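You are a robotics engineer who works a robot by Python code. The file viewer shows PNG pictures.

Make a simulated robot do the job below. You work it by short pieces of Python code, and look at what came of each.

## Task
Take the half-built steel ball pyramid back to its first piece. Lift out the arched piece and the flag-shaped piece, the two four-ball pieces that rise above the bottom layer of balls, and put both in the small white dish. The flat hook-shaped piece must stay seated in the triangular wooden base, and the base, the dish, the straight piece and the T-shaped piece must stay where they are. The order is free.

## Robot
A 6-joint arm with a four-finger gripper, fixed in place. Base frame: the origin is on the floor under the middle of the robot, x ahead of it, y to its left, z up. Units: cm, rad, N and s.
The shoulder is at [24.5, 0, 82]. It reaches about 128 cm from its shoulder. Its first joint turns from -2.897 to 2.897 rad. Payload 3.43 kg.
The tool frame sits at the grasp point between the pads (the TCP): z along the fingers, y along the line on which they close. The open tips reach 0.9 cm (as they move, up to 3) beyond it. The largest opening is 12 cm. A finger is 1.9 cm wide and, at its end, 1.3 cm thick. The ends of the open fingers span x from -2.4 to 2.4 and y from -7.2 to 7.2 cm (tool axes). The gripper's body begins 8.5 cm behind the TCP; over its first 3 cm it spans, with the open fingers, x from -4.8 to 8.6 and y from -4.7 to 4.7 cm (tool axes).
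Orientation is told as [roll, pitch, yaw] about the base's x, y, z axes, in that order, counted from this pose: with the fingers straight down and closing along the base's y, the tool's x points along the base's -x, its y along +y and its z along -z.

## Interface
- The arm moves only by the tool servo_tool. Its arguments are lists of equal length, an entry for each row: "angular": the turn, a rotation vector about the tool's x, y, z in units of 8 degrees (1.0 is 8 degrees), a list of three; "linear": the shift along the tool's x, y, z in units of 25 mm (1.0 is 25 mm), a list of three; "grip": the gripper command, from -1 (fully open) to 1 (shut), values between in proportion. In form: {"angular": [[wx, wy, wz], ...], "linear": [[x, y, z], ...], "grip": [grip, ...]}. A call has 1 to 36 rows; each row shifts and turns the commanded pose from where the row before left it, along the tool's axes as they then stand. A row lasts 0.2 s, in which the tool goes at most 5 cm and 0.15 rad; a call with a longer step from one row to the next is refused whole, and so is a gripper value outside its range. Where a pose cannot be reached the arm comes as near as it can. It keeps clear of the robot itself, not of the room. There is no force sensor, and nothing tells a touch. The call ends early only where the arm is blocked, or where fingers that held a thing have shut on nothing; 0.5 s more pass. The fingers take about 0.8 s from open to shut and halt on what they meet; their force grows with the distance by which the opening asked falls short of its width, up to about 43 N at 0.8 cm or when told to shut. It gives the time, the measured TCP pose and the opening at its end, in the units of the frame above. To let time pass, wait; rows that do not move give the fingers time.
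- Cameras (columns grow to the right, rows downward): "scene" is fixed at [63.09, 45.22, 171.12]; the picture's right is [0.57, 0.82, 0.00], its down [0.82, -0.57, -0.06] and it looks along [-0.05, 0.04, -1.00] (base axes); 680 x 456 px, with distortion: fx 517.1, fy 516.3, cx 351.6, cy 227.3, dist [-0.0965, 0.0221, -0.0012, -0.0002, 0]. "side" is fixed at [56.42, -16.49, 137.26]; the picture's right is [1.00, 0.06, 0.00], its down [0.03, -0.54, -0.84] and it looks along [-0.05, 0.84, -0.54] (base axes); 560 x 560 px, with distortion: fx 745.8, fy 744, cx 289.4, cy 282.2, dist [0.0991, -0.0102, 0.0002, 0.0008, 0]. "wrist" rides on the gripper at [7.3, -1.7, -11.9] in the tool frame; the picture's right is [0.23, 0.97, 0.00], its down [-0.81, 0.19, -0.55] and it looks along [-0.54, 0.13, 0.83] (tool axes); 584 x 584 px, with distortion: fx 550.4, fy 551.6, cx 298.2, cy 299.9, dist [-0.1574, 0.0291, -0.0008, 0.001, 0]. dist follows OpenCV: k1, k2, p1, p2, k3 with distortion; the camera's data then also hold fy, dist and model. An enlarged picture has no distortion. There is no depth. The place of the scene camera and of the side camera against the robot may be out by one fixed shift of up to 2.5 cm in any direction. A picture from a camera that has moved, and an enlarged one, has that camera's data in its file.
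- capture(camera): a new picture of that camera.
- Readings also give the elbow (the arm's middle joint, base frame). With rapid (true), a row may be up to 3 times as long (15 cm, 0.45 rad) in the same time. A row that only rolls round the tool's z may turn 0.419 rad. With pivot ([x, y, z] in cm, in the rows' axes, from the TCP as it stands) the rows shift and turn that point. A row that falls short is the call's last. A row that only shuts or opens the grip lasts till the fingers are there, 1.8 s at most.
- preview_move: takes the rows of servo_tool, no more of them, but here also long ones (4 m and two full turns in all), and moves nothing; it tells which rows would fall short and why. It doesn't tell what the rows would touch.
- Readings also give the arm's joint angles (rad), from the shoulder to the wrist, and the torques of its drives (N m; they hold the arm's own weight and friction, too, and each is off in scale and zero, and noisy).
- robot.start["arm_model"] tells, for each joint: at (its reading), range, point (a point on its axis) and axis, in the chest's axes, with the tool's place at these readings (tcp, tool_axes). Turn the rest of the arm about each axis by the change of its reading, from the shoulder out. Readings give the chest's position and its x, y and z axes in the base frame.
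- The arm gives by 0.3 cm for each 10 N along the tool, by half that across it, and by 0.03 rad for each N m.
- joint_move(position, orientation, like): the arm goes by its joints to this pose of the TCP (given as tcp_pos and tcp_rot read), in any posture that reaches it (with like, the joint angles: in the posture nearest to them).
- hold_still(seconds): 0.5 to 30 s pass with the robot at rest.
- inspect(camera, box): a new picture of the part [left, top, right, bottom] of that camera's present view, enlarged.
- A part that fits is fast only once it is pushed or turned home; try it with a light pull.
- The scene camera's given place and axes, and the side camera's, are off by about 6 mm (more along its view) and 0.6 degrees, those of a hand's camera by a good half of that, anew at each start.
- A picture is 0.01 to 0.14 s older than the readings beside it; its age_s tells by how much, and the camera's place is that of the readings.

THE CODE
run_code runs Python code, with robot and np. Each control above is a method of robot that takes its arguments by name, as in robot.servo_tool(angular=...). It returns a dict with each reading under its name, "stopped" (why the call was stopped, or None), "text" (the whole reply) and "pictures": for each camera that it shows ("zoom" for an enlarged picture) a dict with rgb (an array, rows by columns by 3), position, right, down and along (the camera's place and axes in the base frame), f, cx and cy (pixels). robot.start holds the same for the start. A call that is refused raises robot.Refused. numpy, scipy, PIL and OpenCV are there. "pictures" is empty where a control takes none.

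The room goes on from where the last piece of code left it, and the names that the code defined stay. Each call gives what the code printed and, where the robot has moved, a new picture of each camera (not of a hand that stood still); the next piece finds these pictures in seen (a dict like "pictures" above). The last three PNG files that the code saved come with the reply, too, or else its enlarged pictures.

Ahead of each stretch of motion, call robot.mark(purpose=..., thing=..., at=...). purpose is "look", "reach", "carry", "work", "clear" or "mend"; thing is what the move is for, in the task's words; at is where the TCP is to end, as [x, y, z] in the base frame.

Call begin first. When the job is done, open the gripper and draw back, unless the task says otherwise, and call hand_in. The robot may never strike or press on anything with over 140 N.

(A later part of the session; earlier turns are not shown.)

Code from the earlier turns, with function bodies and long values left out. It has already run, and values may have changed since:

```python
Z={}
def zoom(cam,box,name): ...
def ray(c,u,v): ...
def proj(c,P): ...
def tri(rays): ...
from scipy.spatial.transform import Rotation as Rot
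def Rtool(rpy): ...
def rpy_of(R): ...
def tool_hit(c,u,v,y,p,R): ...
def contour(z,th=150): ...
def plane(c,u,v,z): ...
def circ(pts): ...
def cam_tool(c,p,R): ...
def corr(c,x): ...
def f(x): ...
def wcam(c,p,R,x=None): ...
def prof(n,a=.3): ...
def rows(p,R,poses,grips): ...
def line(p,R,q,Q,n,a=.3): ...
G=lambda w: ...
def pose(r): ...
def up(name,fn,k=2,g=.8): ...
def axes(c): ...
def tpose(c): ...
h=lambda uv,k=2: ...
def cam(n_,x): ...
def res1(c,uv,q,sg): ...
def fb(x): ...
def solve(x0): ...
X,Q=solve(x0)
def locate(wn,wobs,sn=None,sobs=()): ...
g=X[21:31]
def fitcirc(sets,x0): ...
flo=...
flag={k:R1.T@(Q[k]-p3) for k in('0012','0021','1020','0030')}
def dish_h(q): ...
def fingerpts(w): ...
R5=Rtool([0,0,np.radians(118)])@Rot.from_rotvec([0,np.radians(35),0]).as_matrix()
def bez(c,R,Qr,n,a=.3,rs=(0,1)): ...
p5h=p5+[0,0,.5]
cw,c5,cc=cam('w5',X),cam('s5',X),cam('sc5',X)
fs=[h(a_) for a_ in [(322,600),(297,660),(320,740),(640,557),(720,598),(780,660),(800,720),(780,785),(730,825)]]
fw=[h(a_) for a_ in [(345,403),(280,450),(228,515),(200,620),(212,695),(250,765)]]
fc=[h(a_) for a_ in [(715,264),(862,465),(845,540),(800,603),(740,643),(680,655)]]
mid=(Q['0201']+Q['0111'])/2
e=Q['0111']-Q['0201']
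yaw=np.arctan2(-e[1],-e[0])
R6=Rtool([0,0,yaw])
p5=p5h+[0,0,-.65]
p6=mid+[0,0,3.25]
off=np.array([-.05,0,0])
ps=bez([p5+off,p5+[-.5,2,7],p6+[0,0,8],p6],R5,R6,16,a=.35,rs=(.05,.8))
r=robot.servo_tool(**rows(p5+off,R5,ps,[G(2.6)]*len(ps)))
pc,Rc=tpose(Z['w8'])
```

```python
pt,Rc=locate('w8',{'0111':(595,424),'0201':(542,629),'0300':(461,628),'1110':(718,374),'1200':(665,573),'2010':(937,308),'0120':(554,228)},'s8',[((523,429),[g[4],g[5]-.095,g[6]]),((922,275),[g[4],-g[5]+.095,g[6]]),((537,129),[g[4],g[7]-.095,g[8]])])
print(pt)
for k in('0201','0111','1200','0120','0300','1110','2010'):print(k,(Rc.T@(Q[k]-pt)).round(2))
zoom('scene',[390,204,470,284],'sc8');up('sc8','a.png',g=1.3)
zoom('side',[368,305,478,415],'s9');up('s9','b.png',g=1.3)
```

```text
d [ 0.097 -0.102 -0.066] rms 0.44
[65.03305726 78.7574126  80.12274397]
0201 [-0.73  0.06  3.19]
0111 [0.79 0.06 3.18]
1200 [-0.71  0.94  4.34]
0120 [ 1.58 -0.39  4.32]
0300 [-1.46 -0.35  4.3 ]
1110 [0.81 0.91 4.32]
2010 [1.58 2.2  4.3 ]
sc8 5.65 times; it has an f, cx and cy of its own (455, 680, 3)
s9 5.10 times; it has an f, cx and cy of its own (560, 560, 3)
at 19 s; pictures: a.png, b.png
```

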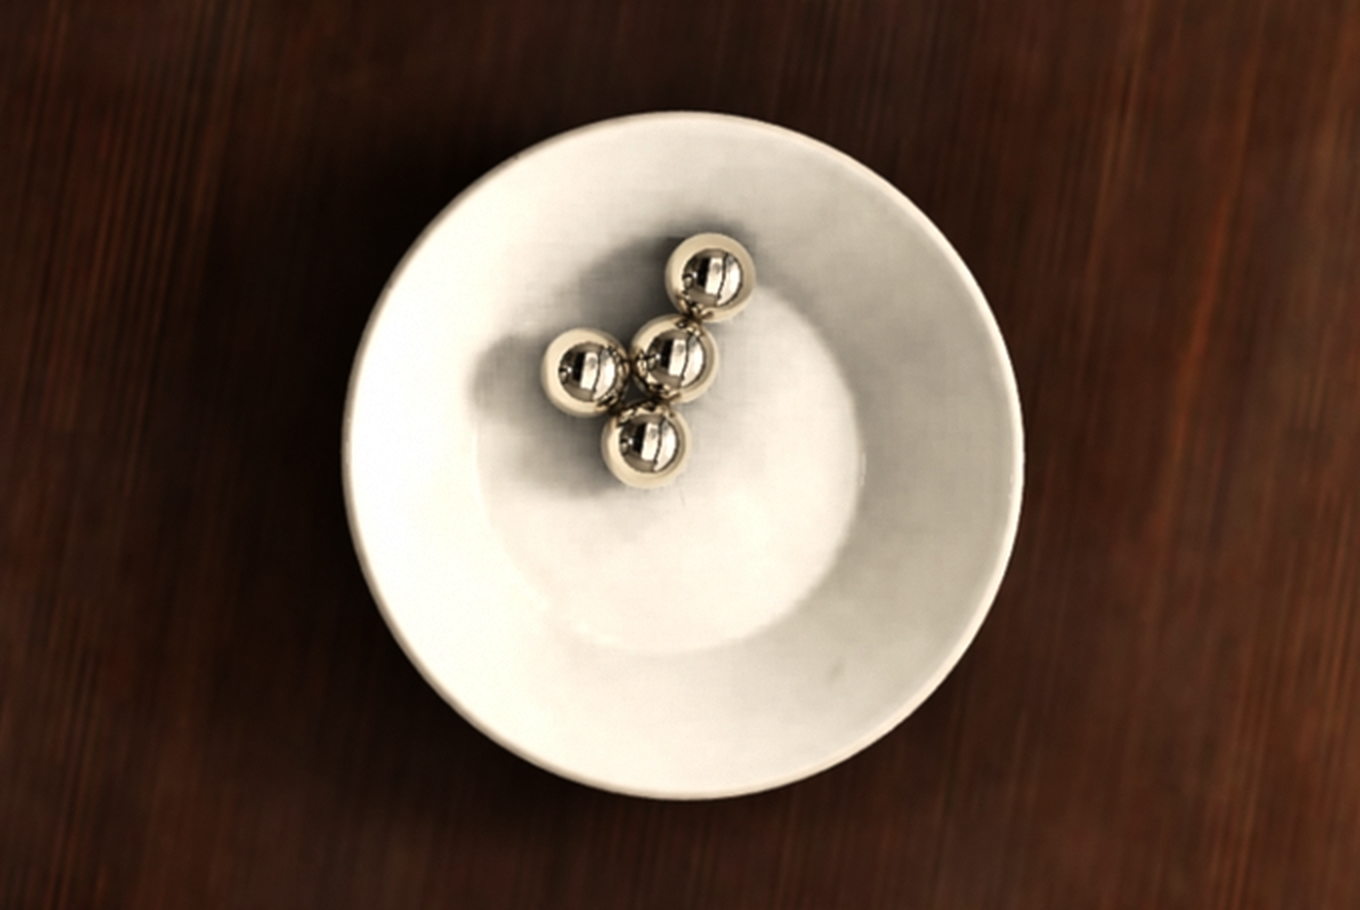

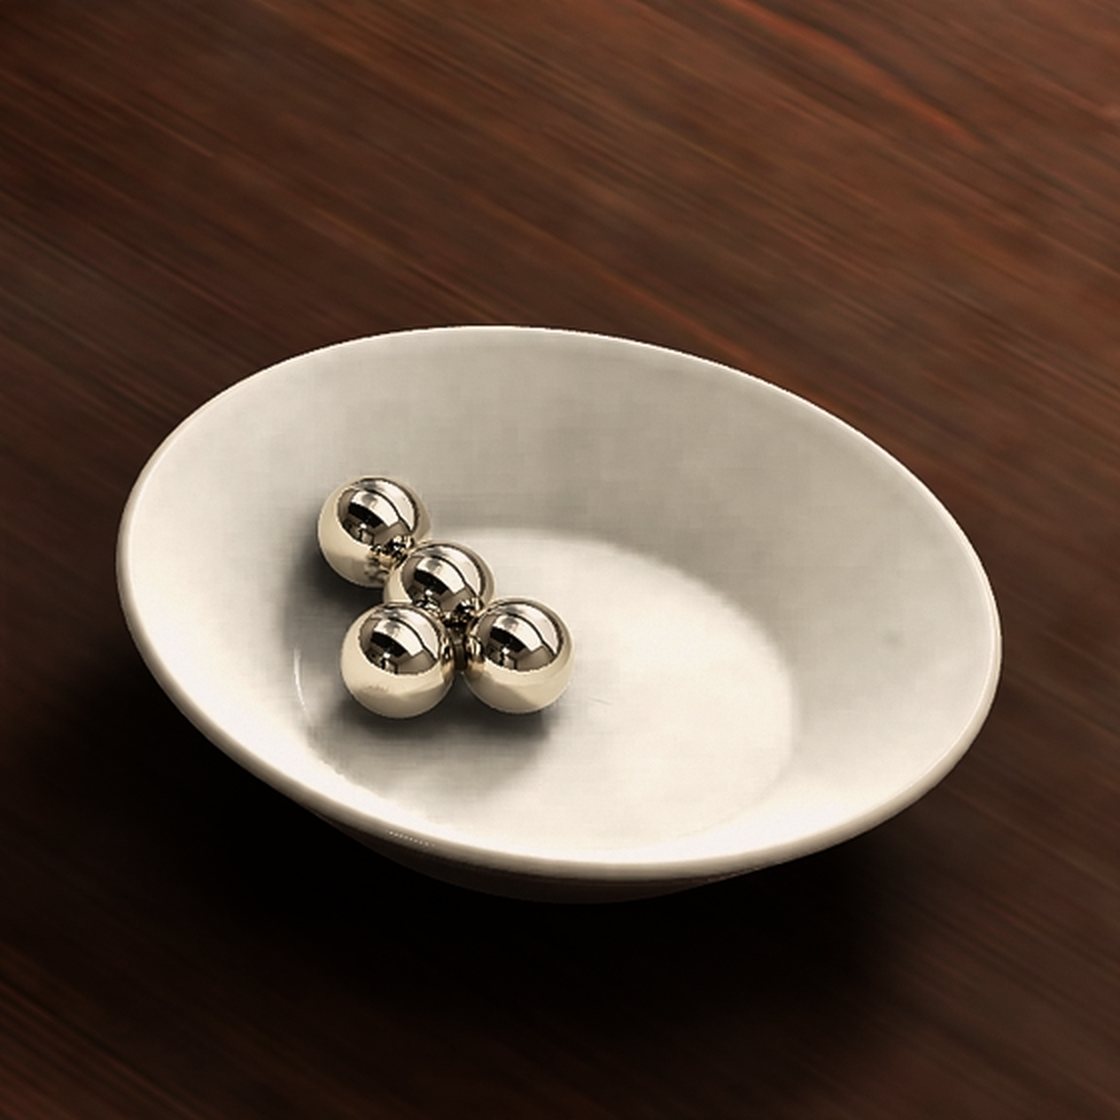

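```python
FL=[tri([ray(cam('sc8',X),*h(a1)),ray(cam('s9',X),*h(a2))])[0] for a1,a2 in [((710,277),(374,531)),((674,358),(438,594)),((585,372),(397,660)),((646,444),(519,655))]]
print(np.round(FL,2))
p7=pt+R6@np.array([.03,.06,.54])
robot.mark(purpose='reach',thing='arched piece',at=list(map(float,p7)))
mv=rows(pt,R6,line(pt,R6,p7,R6,3)+[(p7,R6)]*2,[G(2.6),G(2.25),G(1.9),G(1.55),G(.9)])
r=robot.servo_tool(**mv);print(r['text'])
zoom('wrist',[190,130,430,370],'w10');up('w10','a.png')
zoom('side',[340,240,415,315],'s10');up('s10','b.png')
```

```text
[[67.8  59.71 76.48]
 [68.52 58.49 76.47]
 [67.9  57.2  76.44]
 [69.4  57.32 76.48]]
t: 21.2
tcp_pos: [64.91, 78.76, 79.67]
tcp_rot: [0.002, 0.0, 2.223]
width: 1.43
joint angles: [-1.11, 0.791, 0.0, 1.85, -0.012, 1.566, -1.114]
joint torques: [-0.33, -40.79, 0.42, -18.48, 0.1, -0.11, 0.14]
elbow: [40.29, 31.44, 116.95]
joints allow a turn about the tool's z of: [4.014, -1.745]
chest position: [25.53, 0.01, 81.63]
chest axes: [[0.9999, 0.0, -0.0133], [0.0, 1.0, -0.0001], [0.0133, 0.0001, 0.9999]]
w10 2.38 times; it has an f, cx and cy of its own (584, 584, 3)
s10 7.46 times; it has an f, cx and cy of its own (560, 560, 3)
at 21 s; pictures: scene, wrist, side, a.png, b.png
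```

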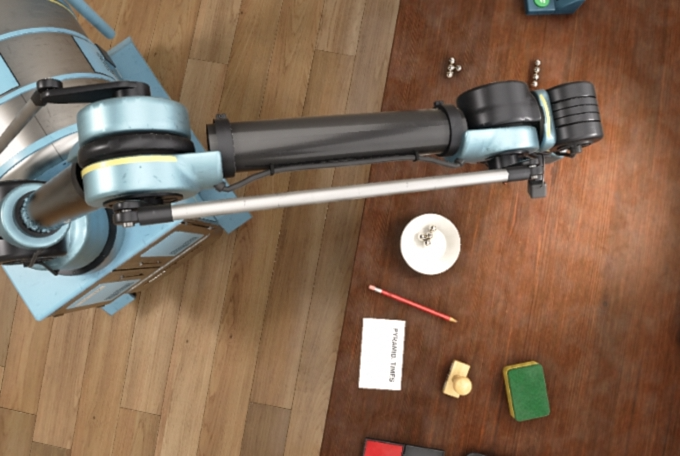

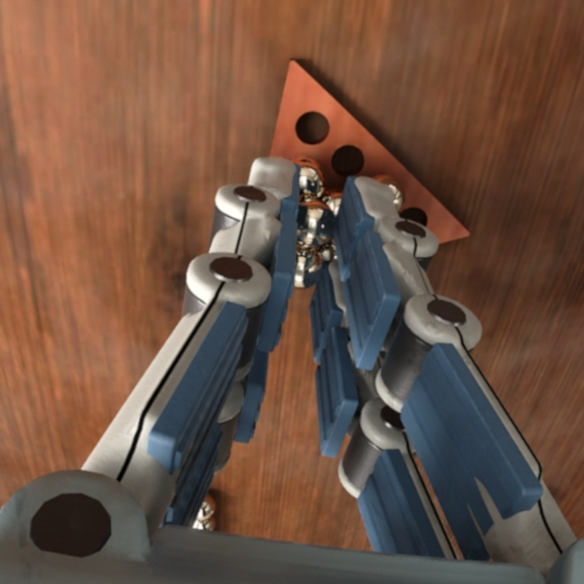

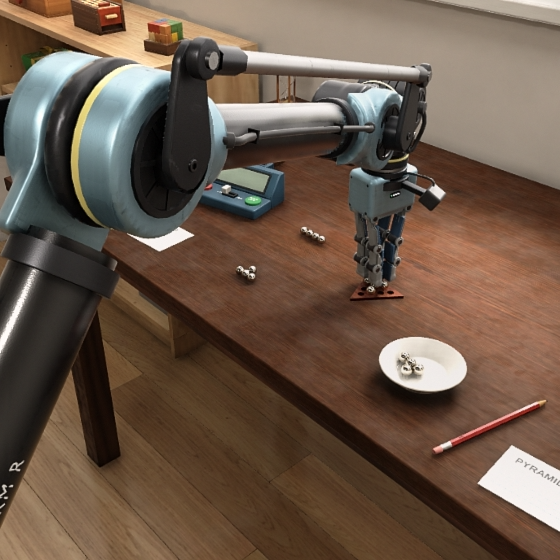

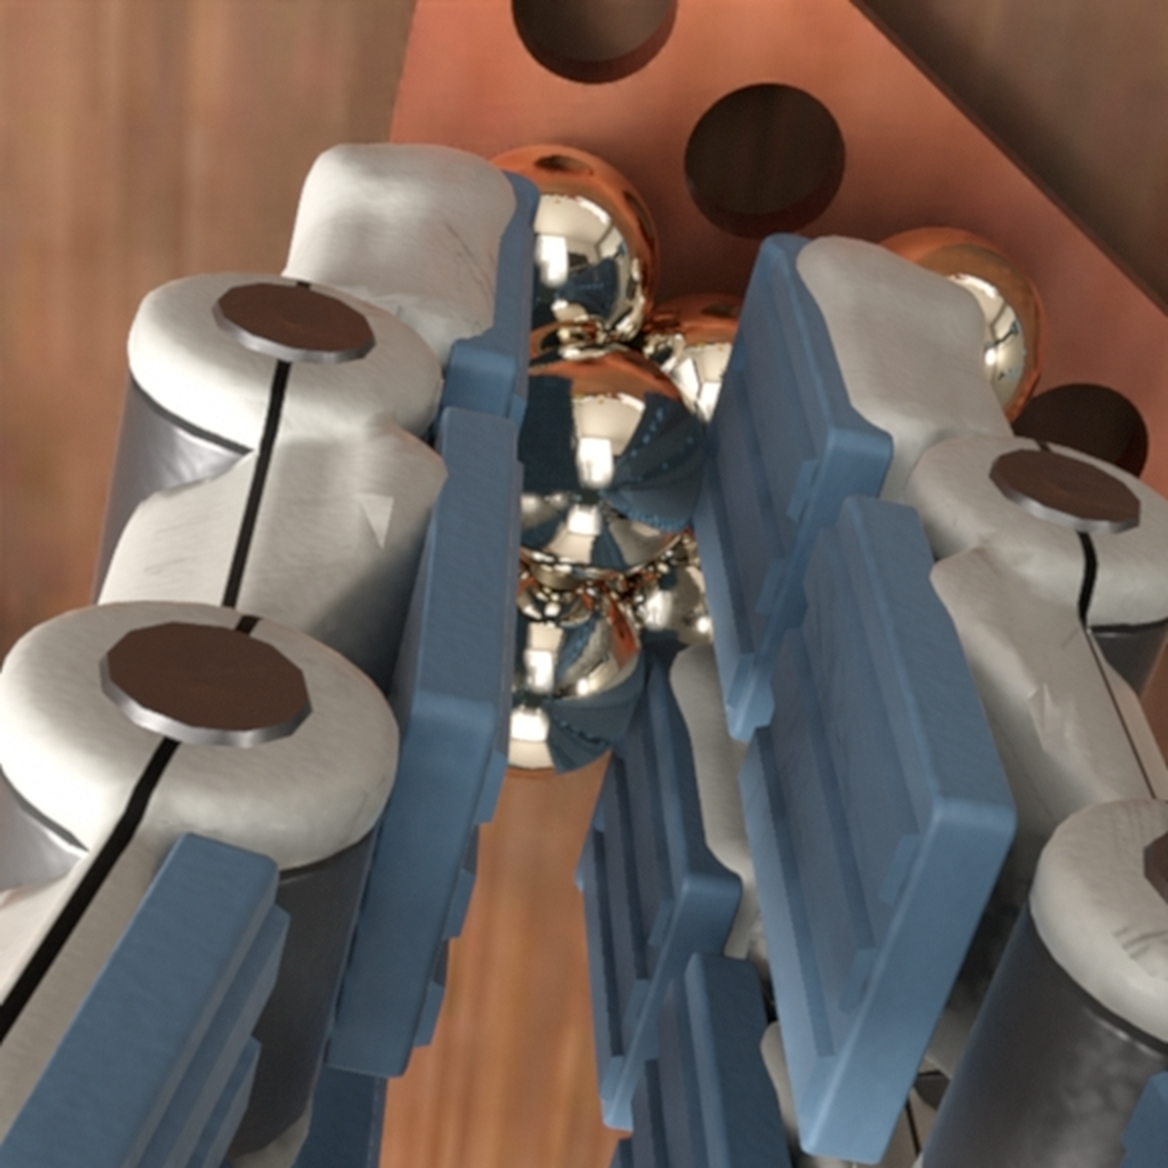

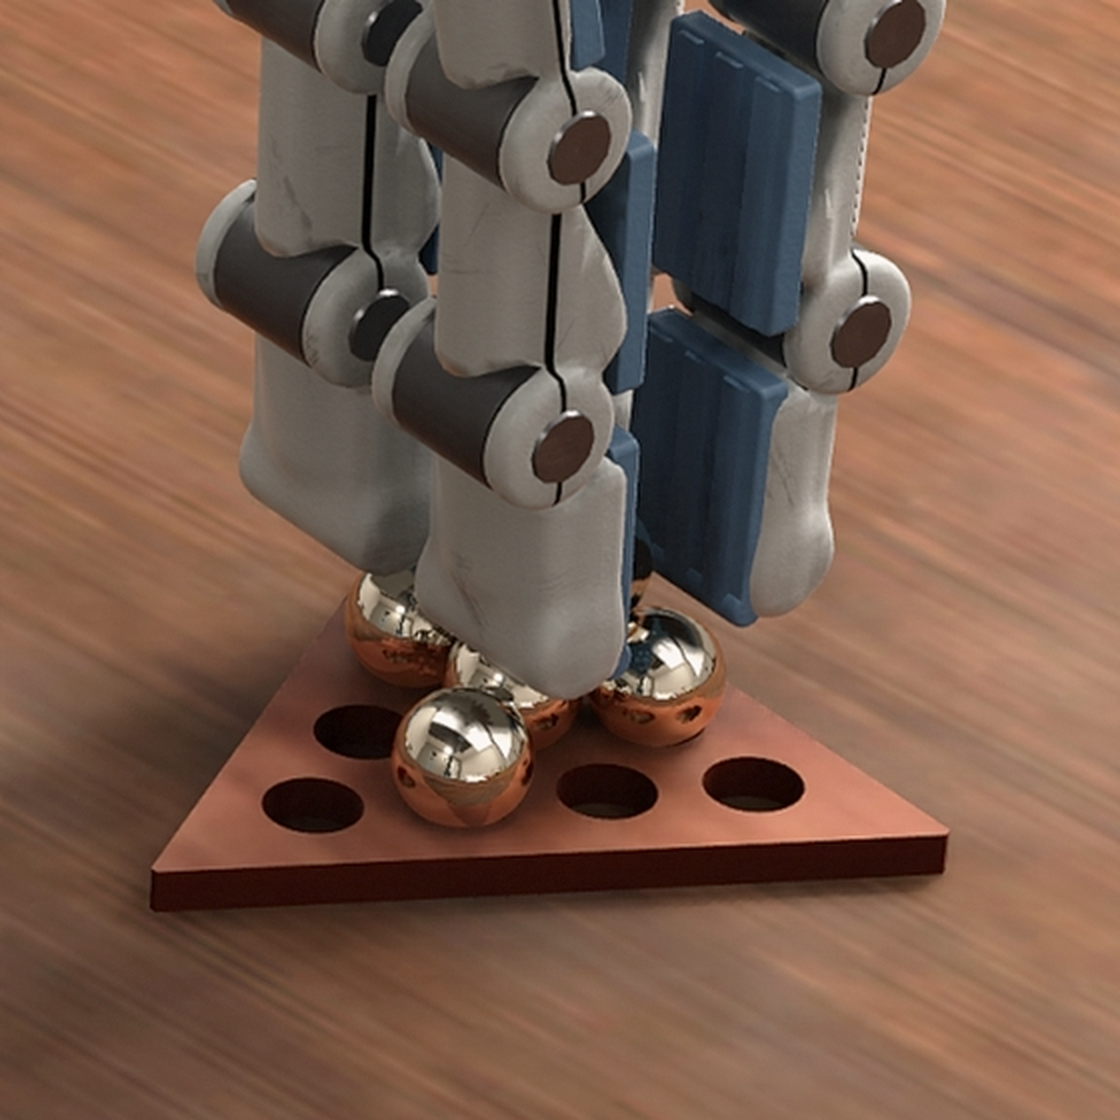

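```python
d=[(0,0,.12),(0,0,.32),(0,0,.6),(0,0,.95),(0,0,1.4),(0,0,2.),(.05,-.1,2.8),(.15,-.35,3.7),(.3,-.7,4.5),(.4,-1.,5.)]
ps=[(p7+np.array(a_),R6) for a_ in d];p8=ps[-1][0]
robot.mark(purpose='carry',thing='arched piece',at=list(map(float,p8)))
r=robot.servo_tool(**rows(p7,R6,ps,[G(.9)]*len(ps)));print(r['text'],p8)
zoom('wrist',[190,100,430,340],'w11');up('w11','a.png')
zoom('side',[340,220,430,310],'s11');up('s11','b.png')
arch={k:R6.T@(Q[k]-p7) for k in('0201','0111','1200','0120')}
print({k:(proj(cam('s11',X),p8+R6@v)[0]*2+.5).round().tolist() for k,v in arch.items()})
```

```text
t: 23.6
tcp_pos: [65.4, 77.57, 84.67]
tcp_rot: [0.002, 0.0, 2.223]
width: 1.43
joint angles: [-1.1, 0.744, 0.0, 1.77, -0.01, 1.564, -1.124]
joint torques: [0.09, -39.11, 0.41, -18.94, -0.07, -0.05, 0.13]
elbow: [39.76, 29.69, 118.99]
joints allow a turn about the tool's z of: [4.014, -1.745]
chest position: [25.53, 0.01, 81.63]
chest axes: [[0.9999, 0.0, -0.0133], [0.0, 1.0, -0.0001], [0.0133, 0.0001, 0.9999]] [65.40355168 77.69716792 84.58274397]
w11 2.37 times; it has an f, cx and cy of its own (584, 584, 3)
s11 6.21 times; it has an f, cx and cy of its own (560, 560, 3)
{'0201': [472.0, 350.0], '0111': [557.0, 403.0], '1200': [410.0, 456.0], '0120': [624.0, 504.0]}
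at 24 s; pictures: scene, wrist, side, a.png, b.png
```

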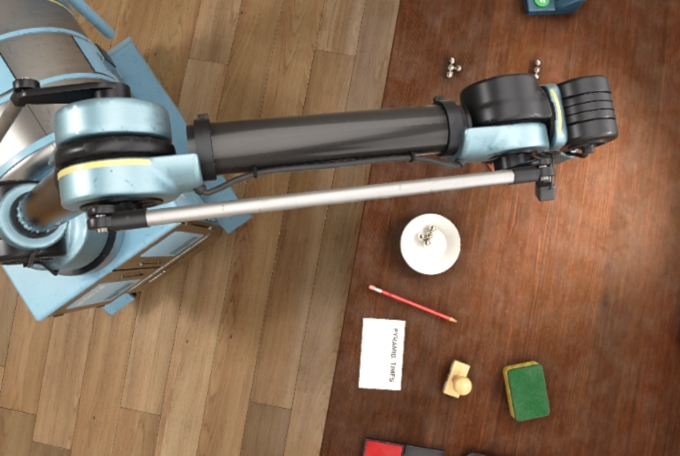

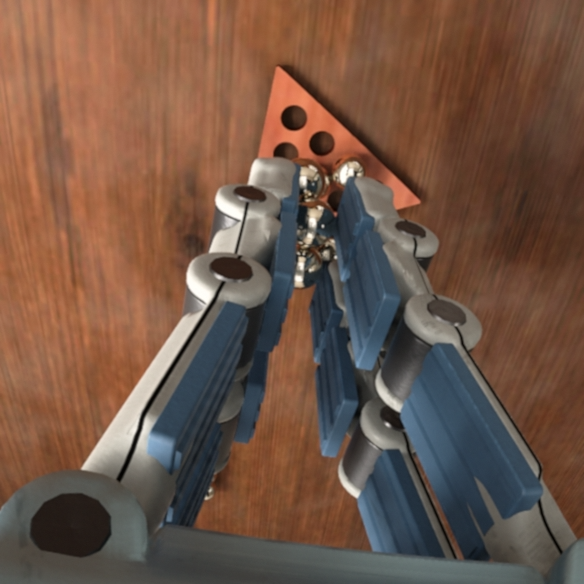

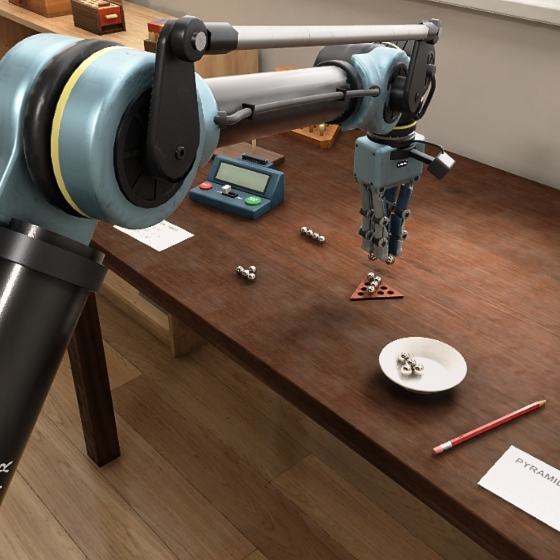

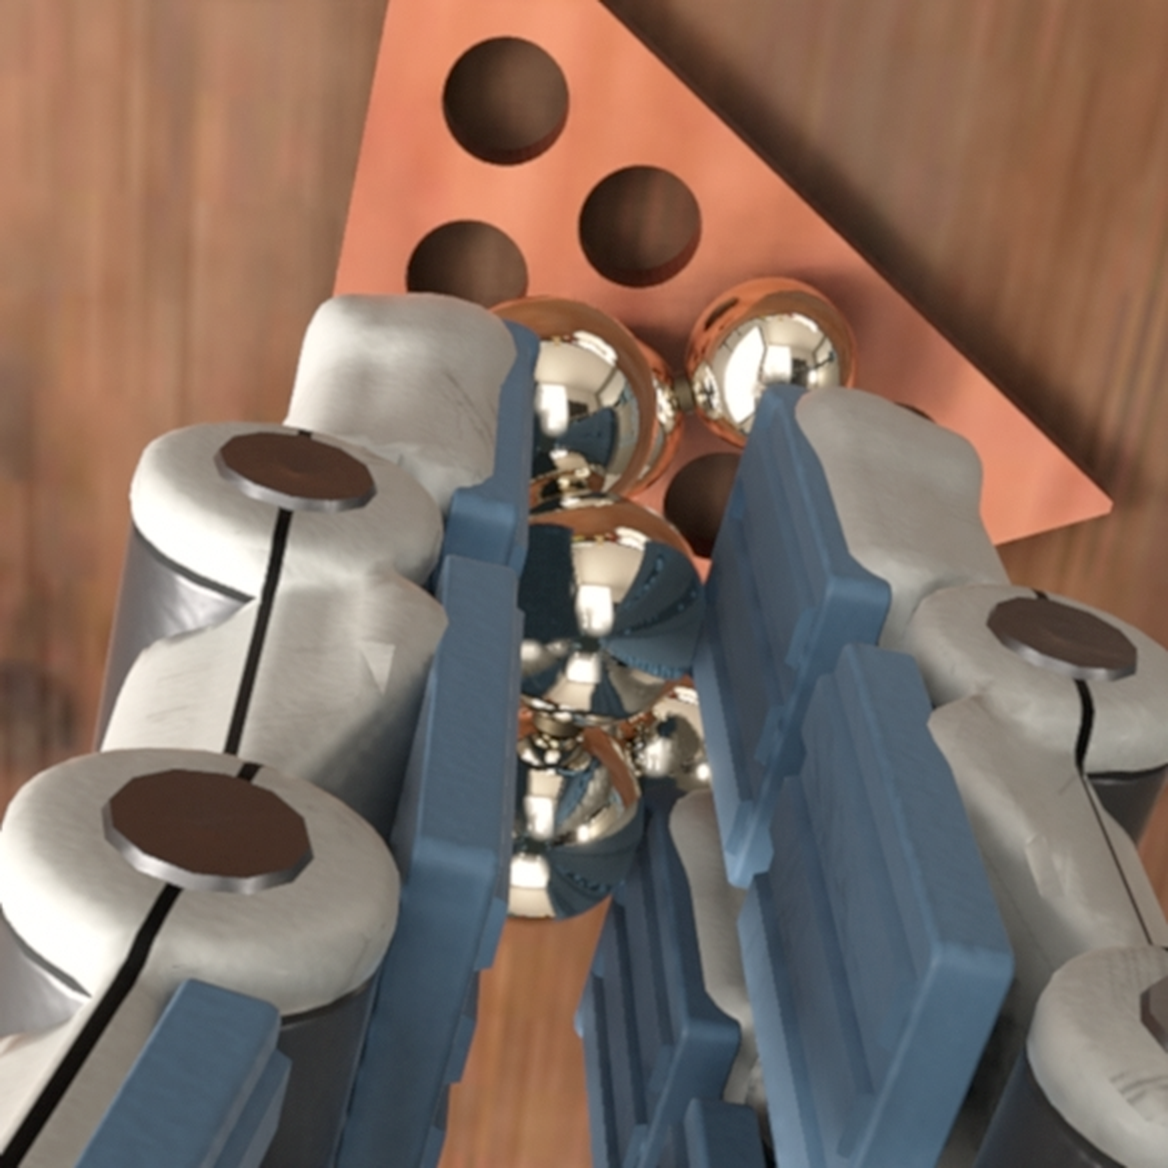

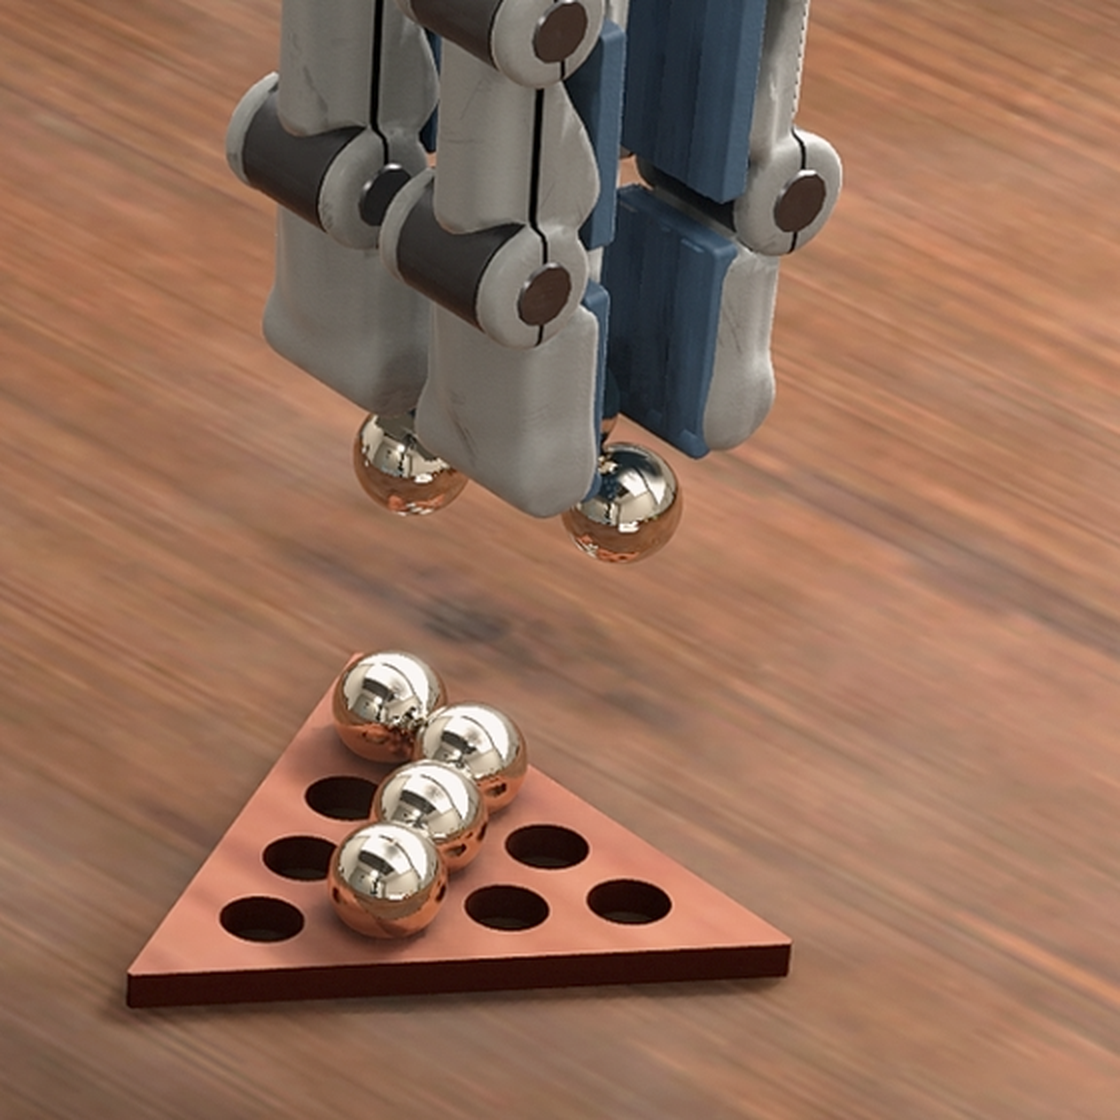

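```python
FL=np.array(FL);cen=np.array([69.82,57.58]);best=[]
fm=(arch['1200']+arch['0120'])/2
fp=np.r_[fingerpts(1.4),fingerpts(2.6)]
for dy in(-30,-20,-10,0):
  for tilt in(0,8,15):
    Rz=Rot.from_rotvec([0,0,np.radians(dy)]).as_matrix()@R6
    ax=Rz@(arch['1200']-arch['0120']);ax[2]=0;ax/=np.linalg.norm(ax)
    Rr=Rot.from_rotvec(ax*np.radians(tilt)).as_matrix()@Rz;Rl=Rot.from_rotvec(ax*np.radians(54)).as_matrix()@Rz
    bb=None
    for x in np.arange(0,2.3,.1):
      for y in np.arange(-1,2,.1):
        m=np.r_[cen+[x,y],76.47];p=m-Rr@fm
        b=np.array([m+Rl@(v-fm) for v in arch.values()])
        c1=np.linalg.norm(b[:,None]-FL,axis=2).min()-1.44;c2=2.9-np.linalg.norm(b[:,:2]-cen,axis=1).max()
        q=p+fp@Rr.T;c3=(q[:,2]-dish_h(q)).min();c4=np.linalg.norm(q[:,None]-FL,axis=2).min()-.72
        sc_=min(c1,c2,c3,c4)
        if bb is None or sc_>bb[0]:bb=(sc_,dy,tilt,np.round([x,y,c1,c2,c3,c4],2),p,Rr)
    best.append(bb);print(bb[1:4])
```

```text
(-30, 0, array([ 1.2 , -0.  ,  0.08,  0.57,  0.1 ,  0.08]))
(-30, 8, array([ 0.8 , -0.1 , -0.18,  0.92, -0.19,  0.21]))
(-30, 15, array([ 0.6 , -0.3 , -0.42,  0.95, -0.42,  0.22]))
(-20, 0, array([1.4 , 0.1 , 0.05, 0.39, 0.05, 0.07]))
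(-20, 8, array([ 0.9 , -0.  , -0.25,  0.82, -0.21,  0.13]))
(-20, 15, array([ 0.7 , -0.2 , -0.49,  0.89, -0.44,  0.12]))
(-10, 0, array([1.3 , 0.4 , 0.04, 0.46, 0.04, 0.07]))
(-10, 8, array([ 1.  ,  0.2 , -0.27,  0.72, -0.28,  0.1 ]))
(-10, 15, array([ 0.8 , -0.  , -0.48,  0.85, -0.53,  0.07]))
(0, 0, array([ 1.4 ,  0.6 ,  0.03,  0.27, -0.  ,  0.06]))
(0, 8, array([ 1.2 ,  0.3 , -0.32,  0.46, -0.3 ,  0.15]))
(0, 15, array([ 1.5 , -0.2 , -0.56,  0.08, -0.5 ,  0.11]))
at 24 s; pictures: none, as the robot has not moved
```

```python
def tips(w):
    return np.array([[x,s_*(w/2+t),2.98 if t<=.7 else 2.38+np.sqrt(max(0,.36-(t-.7)**2))] for x in np.r_[np.linspace(-2.4,-.45,7),np.linspace(.45,2.4,7)] for s_ in(1,-1) for t in np.linspace(0,1.3,9)])
fp=np.r_[tips(1.4),tips(2.2)];best={}
for dy in(-60,-45,-30,-15,0):
  for tilt in(-4,0):
    Rz=Rot.from_rotvec([0,0,np.radians(dy)]).as_matrix()@R6
    ax=Rz@(arch['1200']-arch['0120']);ax[2]=0;ax/=np.linalg.norm(ax)
    Rr=Rot.from_rotvec(ax*np.radians(tilt)).as_matrix()@Rz;Rl=Rot.from_rotvec(ax*np.radians(54)).as_matrix()@Rz
    bb=None
    for x in np.arange(.5,2.3,.1):
      for y in np.arange(-1.2,1.6,.1):
        m=np.r_[cen+[x,y],76.5];p=m-Rr@fm
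        b=np.array([m+Rl@(v-fm) for v in arch.values()])
        c1=np.linalg.norm(b[:,None]-FL,axis=2).min()-1.44;c2=2.9-np.linalg.norm(b[:,:2]-cen,axis=1).max()
        q=p+fp@Rr.T;c3=(q[:,2]-dish_h(q)).min();c4=np.linalg.norm(q[:,None]-FL,axis=2).min()-.72
        sc_=min(c1,c2,c3,c4+.2)
        if bb is None or sc_>bb[0]:bb=(sc_,dy,tilt,np.round([x,y,c1,c2,c3,c4],2),p,Rr)
    best[dy,tilt]=bb;print(bb[1:5])
```

```text
(-60, -4, array([ 0.8 , -0.2 ,  0.27,  0.67,  0.96,  0.04]), array([70.70578884, 57.65404066, 80.3064731 ]))
(-60, 0, array([ 1.  , -0.3 ,  0.33,  0.52,  0.53,  0.12]), array([71.16867926, 57.58919551, 80.28873546]))
(-45, -4, array([ 1.5 , -0.3 ,  0.38,  0.25,  0.61,  0.04]), array([71.33193872, 57.56690673, 80.3064731 ]))
(-45, 0, array([1.1 , 0.1 , 0.42, 0.4 , 0.44, 0.12]), array([71.17677261, 58.06890476, 80.28873546]))
(-30, -4, array([1.6 , 0.  , 0.33, 0.26, 0.59, 0.07]), array([71.35727499, 57.86022059, 80.3064731 ]))
(-30, 0, array([1.3 , 0.2 , 0.31, 0.36, 0.4 , 0.13]), array([71.26736734, 58.22211079, 80.28873546]))
(-15, -4, array([1.5 , 0.4 , 0.24, 0.29, 0.63, 0.08]), array([71.18688587, 58.23443788, 80.3064731 ]))
(-15, 0, array([1.5 , 0.4 , 0.24, 0.29, 0.37, 0.19]), array([71.34791922, 58.44518771, 80.28873546]))
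(0, -4, array([1.5 , 0.7 , 0.16, 0.16, 0.51, 0.15]), array([71.12556825, 58.49131565, 80.3064731 ]))
(0, 0, array([1.5 , 0.7 , 0.16, 0.16, 0.39, 0.21]), array([71.22656846, 58.73656285, 80.28873546]))
at 24 s; pictures: none, as the robot has not moved
```

```python
R9=Rot.from_rotvec([0,0,np.radians(-25)]).as_matrix()@R6
p9=np.r_[cen+[1.4,.27],76.5]-R9@fm
p9h=p9+[0,0,.5]
ps=bez([p8,p8+[1.3,-4,2],p9h+[0,0,5.5],p9h],R6,R9,14)
for p,R in ps:
    q=p+np.array(list(arch.values()))@R.T;print(round((q[:,2]-.72-dish_h(q)).min(),1),end=' ')
robot.mark(purpose='carry',thing='arched piece',at=list(map(float,p9h)))
r=robot.servo_tool(**rows(p8,R6,ps,[G(.9)]*len(ps)));print(r['text'],p9h)
zoom('wrist',[130,40,530,440],'w12');up('w12','a.png',g=1.3)
zoom('side',[368,305,478,415],'s12');up('s12','b.png',g=1.3)
for n_ in('s12','w12'):
    print({k:(proj(cam(n_,X),p9h+R9@v)[0]*2+.5).round().tolist() for k,v in arch.items()},(proj(cam(n_,X),FL)*2+.5).round().tolist())
```

```text
5.3 5.6 6.0 6.2 6.3 6.3 6.1 5.9 3.5 3.1 3.1 1.9 0.9 0.5 t: 26.7
tcp_pos: [71.35, 58.33, 80.74]
tcp_rot: [-0.005, 0.0, 1.785]
width: 1.43
joint angles: [-0.911, 0.508, 0.0, 2.026, -0.014, 1.56, -0.874]
joint torques: [0.56, -32.54, 0.16, -18.01, -0.05, -0.1, 0.13]
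elbow: [39.45, 19.14, 125.55]
joints allow a turn about the tool's z of: [3.84, -2.094]
chest position: [25.53, 0.01, 81.63]
chest axes: [[0.9999, 0.0, -0.0134], [0.0, 1.0, -0.0001], [0.0134, 0.0001, 0.9999]] [71.32827407 58.30327234 80.78873546]
w12 1.37 times; it has an f, cx and cy of its own (584, 584, 3)
s12 5.10 times; it has an f, cx and cy of its own (560, 560, 3)
{'0201': [662.0, 469.0], '0111': [702.0, 543.0], '1200': [586.0, 550.0], '0120': [749.0, 652.0]} [[375.0, 531.0], [440.0, 594.0], [399.0, 660.0], [520.0, 655.0]]
{'0201': [484.0, 666.0], '0111': [517.0, 544.0], '1200': [558.0, 630.0], '0120': [492.0, 424.0]} [[702.0, 743.0], [701.0, 645.0], [800.0, 577.0], [685.0, 537.0]]
at 27 s; pictures: scene, wrist, side, a.png, b.png
```

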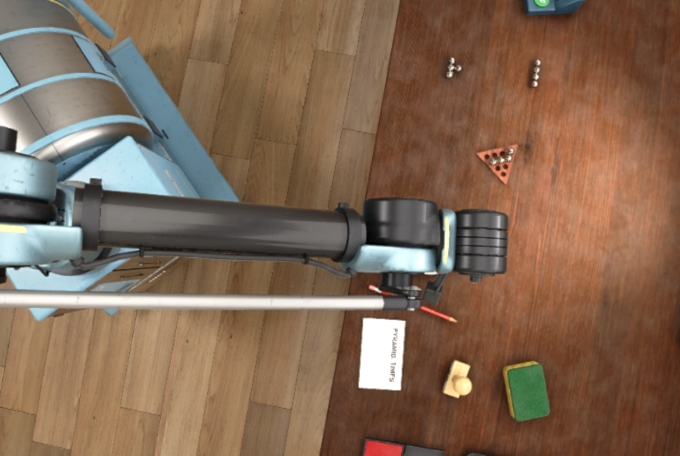

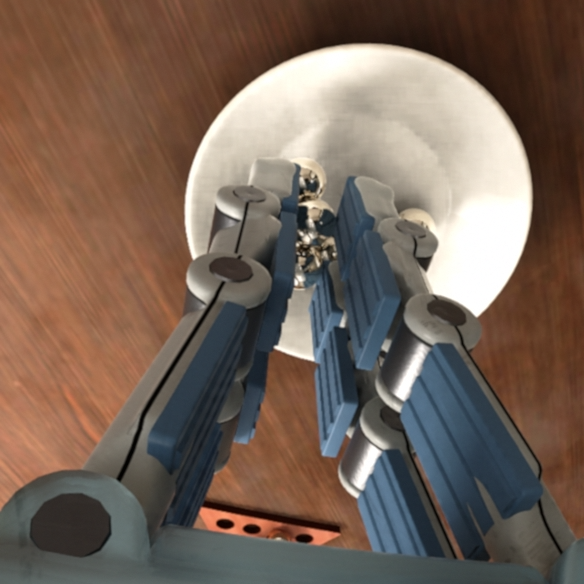

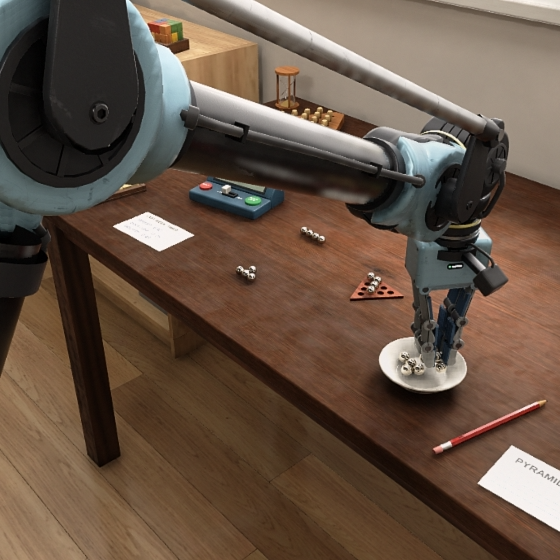

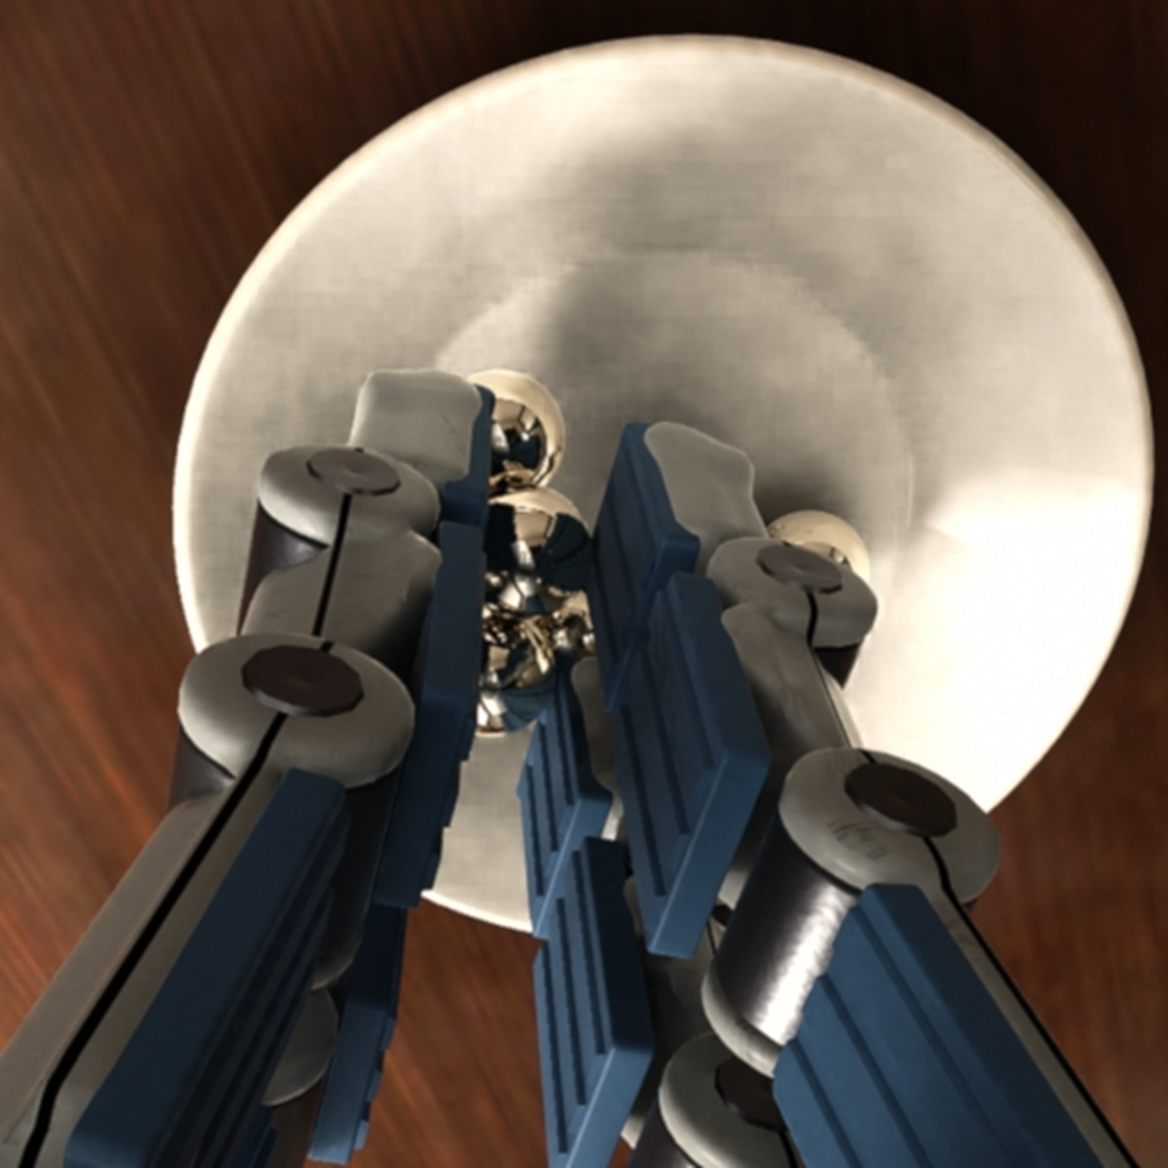

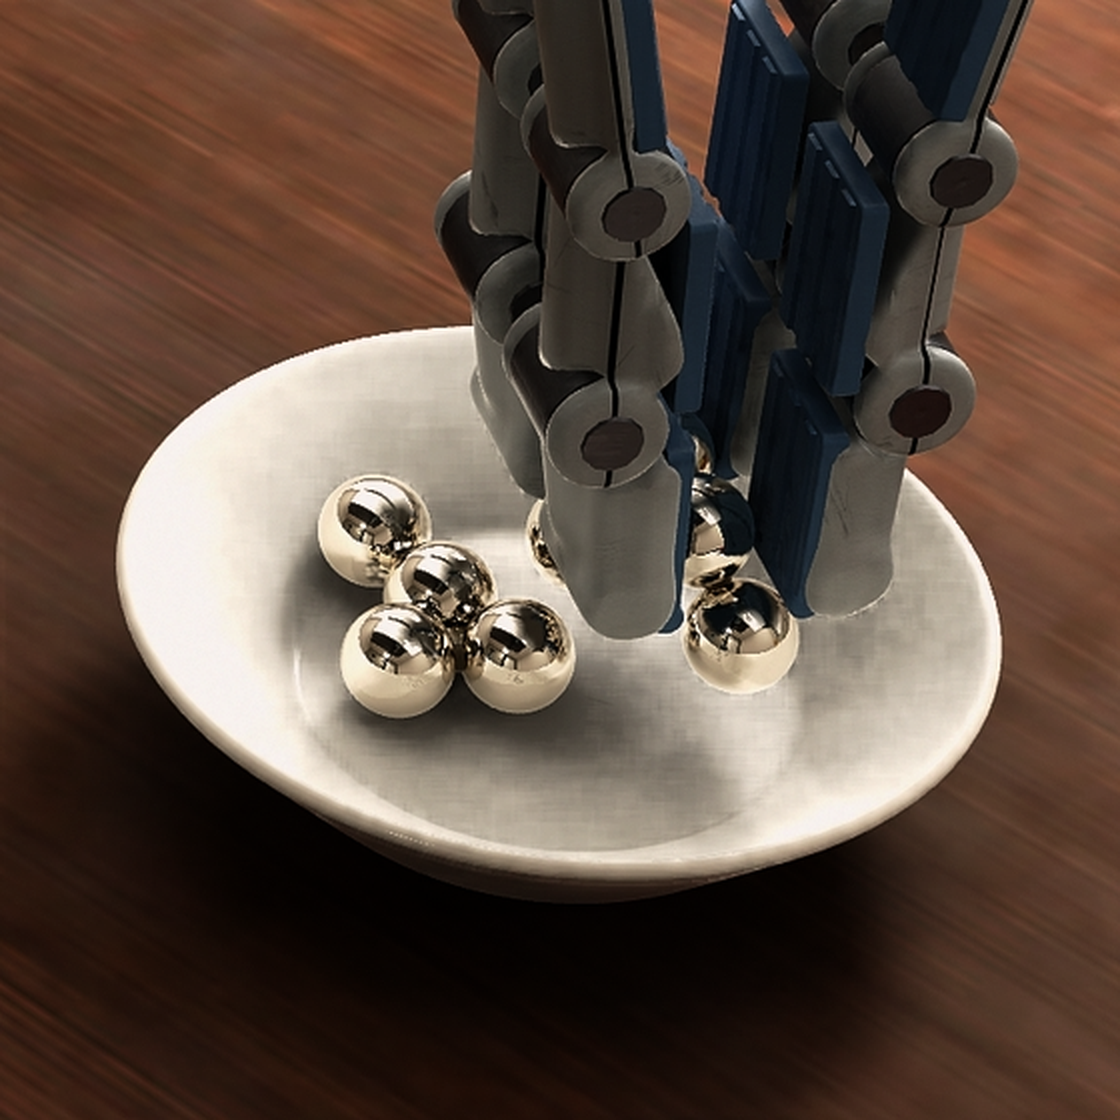

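```python
cw,c5=cam('w12',X),cam('s12',X)
qa=tri([ray(cw,*h((500,434))),ray(c5,*h((740,636)))])[0];qf=tri([ray(cw,*h((812,567))),ray(c5,*h((397,660)))])[0]
print(qa,qf,qa[2]-qf[2])
dz=float(np.clip(qa[2]-qf[2]-.03,.48,.58))
p9=p9h+[.03,-.08,-dz]
robot.mark(purpose='carry',thing='arched piece',at=list(map(float,p9)))
r=robot.servo_tool(**rows(p9h,R9,line(p9h,R9,p9,R9,3),[G(.9)]*3));print(r['tcp_pos'],r['width'],r['stopped'])
zoom('side',[368,305,478,415],'s13');up('s13','a.png',g=1.3)
if r['stopped'] is None:
    pe=p9+[-4,-5,16]
    ps=[(p9,R9)]*2+bez([p9,p9+[0,0,8],pe+[2,2.5,-4],pe],R9,R9,11,a=.45)
    gr=[G(1.7),G(2.2)]+[G(w) for w in(2.2,2.2,2.4,3.2,5,7,9,11,12,12,12)]
    robot.mark(purpose='clear',thing='arched piece',at=list(map(float,pe)))
    r=robot.servo_tool(**rows(p9,R9,ps,gr));print(r['text'])
zoom('side',[335,255,485,405],'s14');up('s14','b.png',g=1)
zoom('scene',[460,125,540,205],'sc14');up('sc14','c.png',k=1,g=1)
```

```text
[72.00782075 56.87500158 77.24689208] [67.8685419  57.00295913 76.57169786] 0.6751942214646647
[71.27, 58.27, 80.25] 1.43 None
s13 5.10 times; it has an f, cx and cy of its own (560, 560, 3)
t: 30.8
tcp_pos: [67.34, 53.19, 96.25]
tcp_rot: [0.004, 0.0, 1.787]
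width: 11.97
joint angles: [-0.909, 0.284, 0.0, 1.761, -0.007, 1.564, -0.878]
joint torques: [-0.06, -26.67, 0.24, -19.24, -0.11, -0.1, 0.19]
elbow: [33.16, 10.95, 129.8]
joints allow a turn about the tool's z of: [3.84, -2.094]
chest position: [25.53, 0.01, 81.63]
chest axes: [[0.9999, 0.0, -0.0133], [0.0, 1.0, -0.0001], [0.0133, 0.0001, 0.9999]]
s14 3.73 times; it has an f, cx and cy of its own (560, 560, 3)
sc14 5.58 times; it has an f, cx and cy of its own (455, 680, 3)
at 31 s; pictures: scene, wrist, side, a.png, b.png, c.png
```

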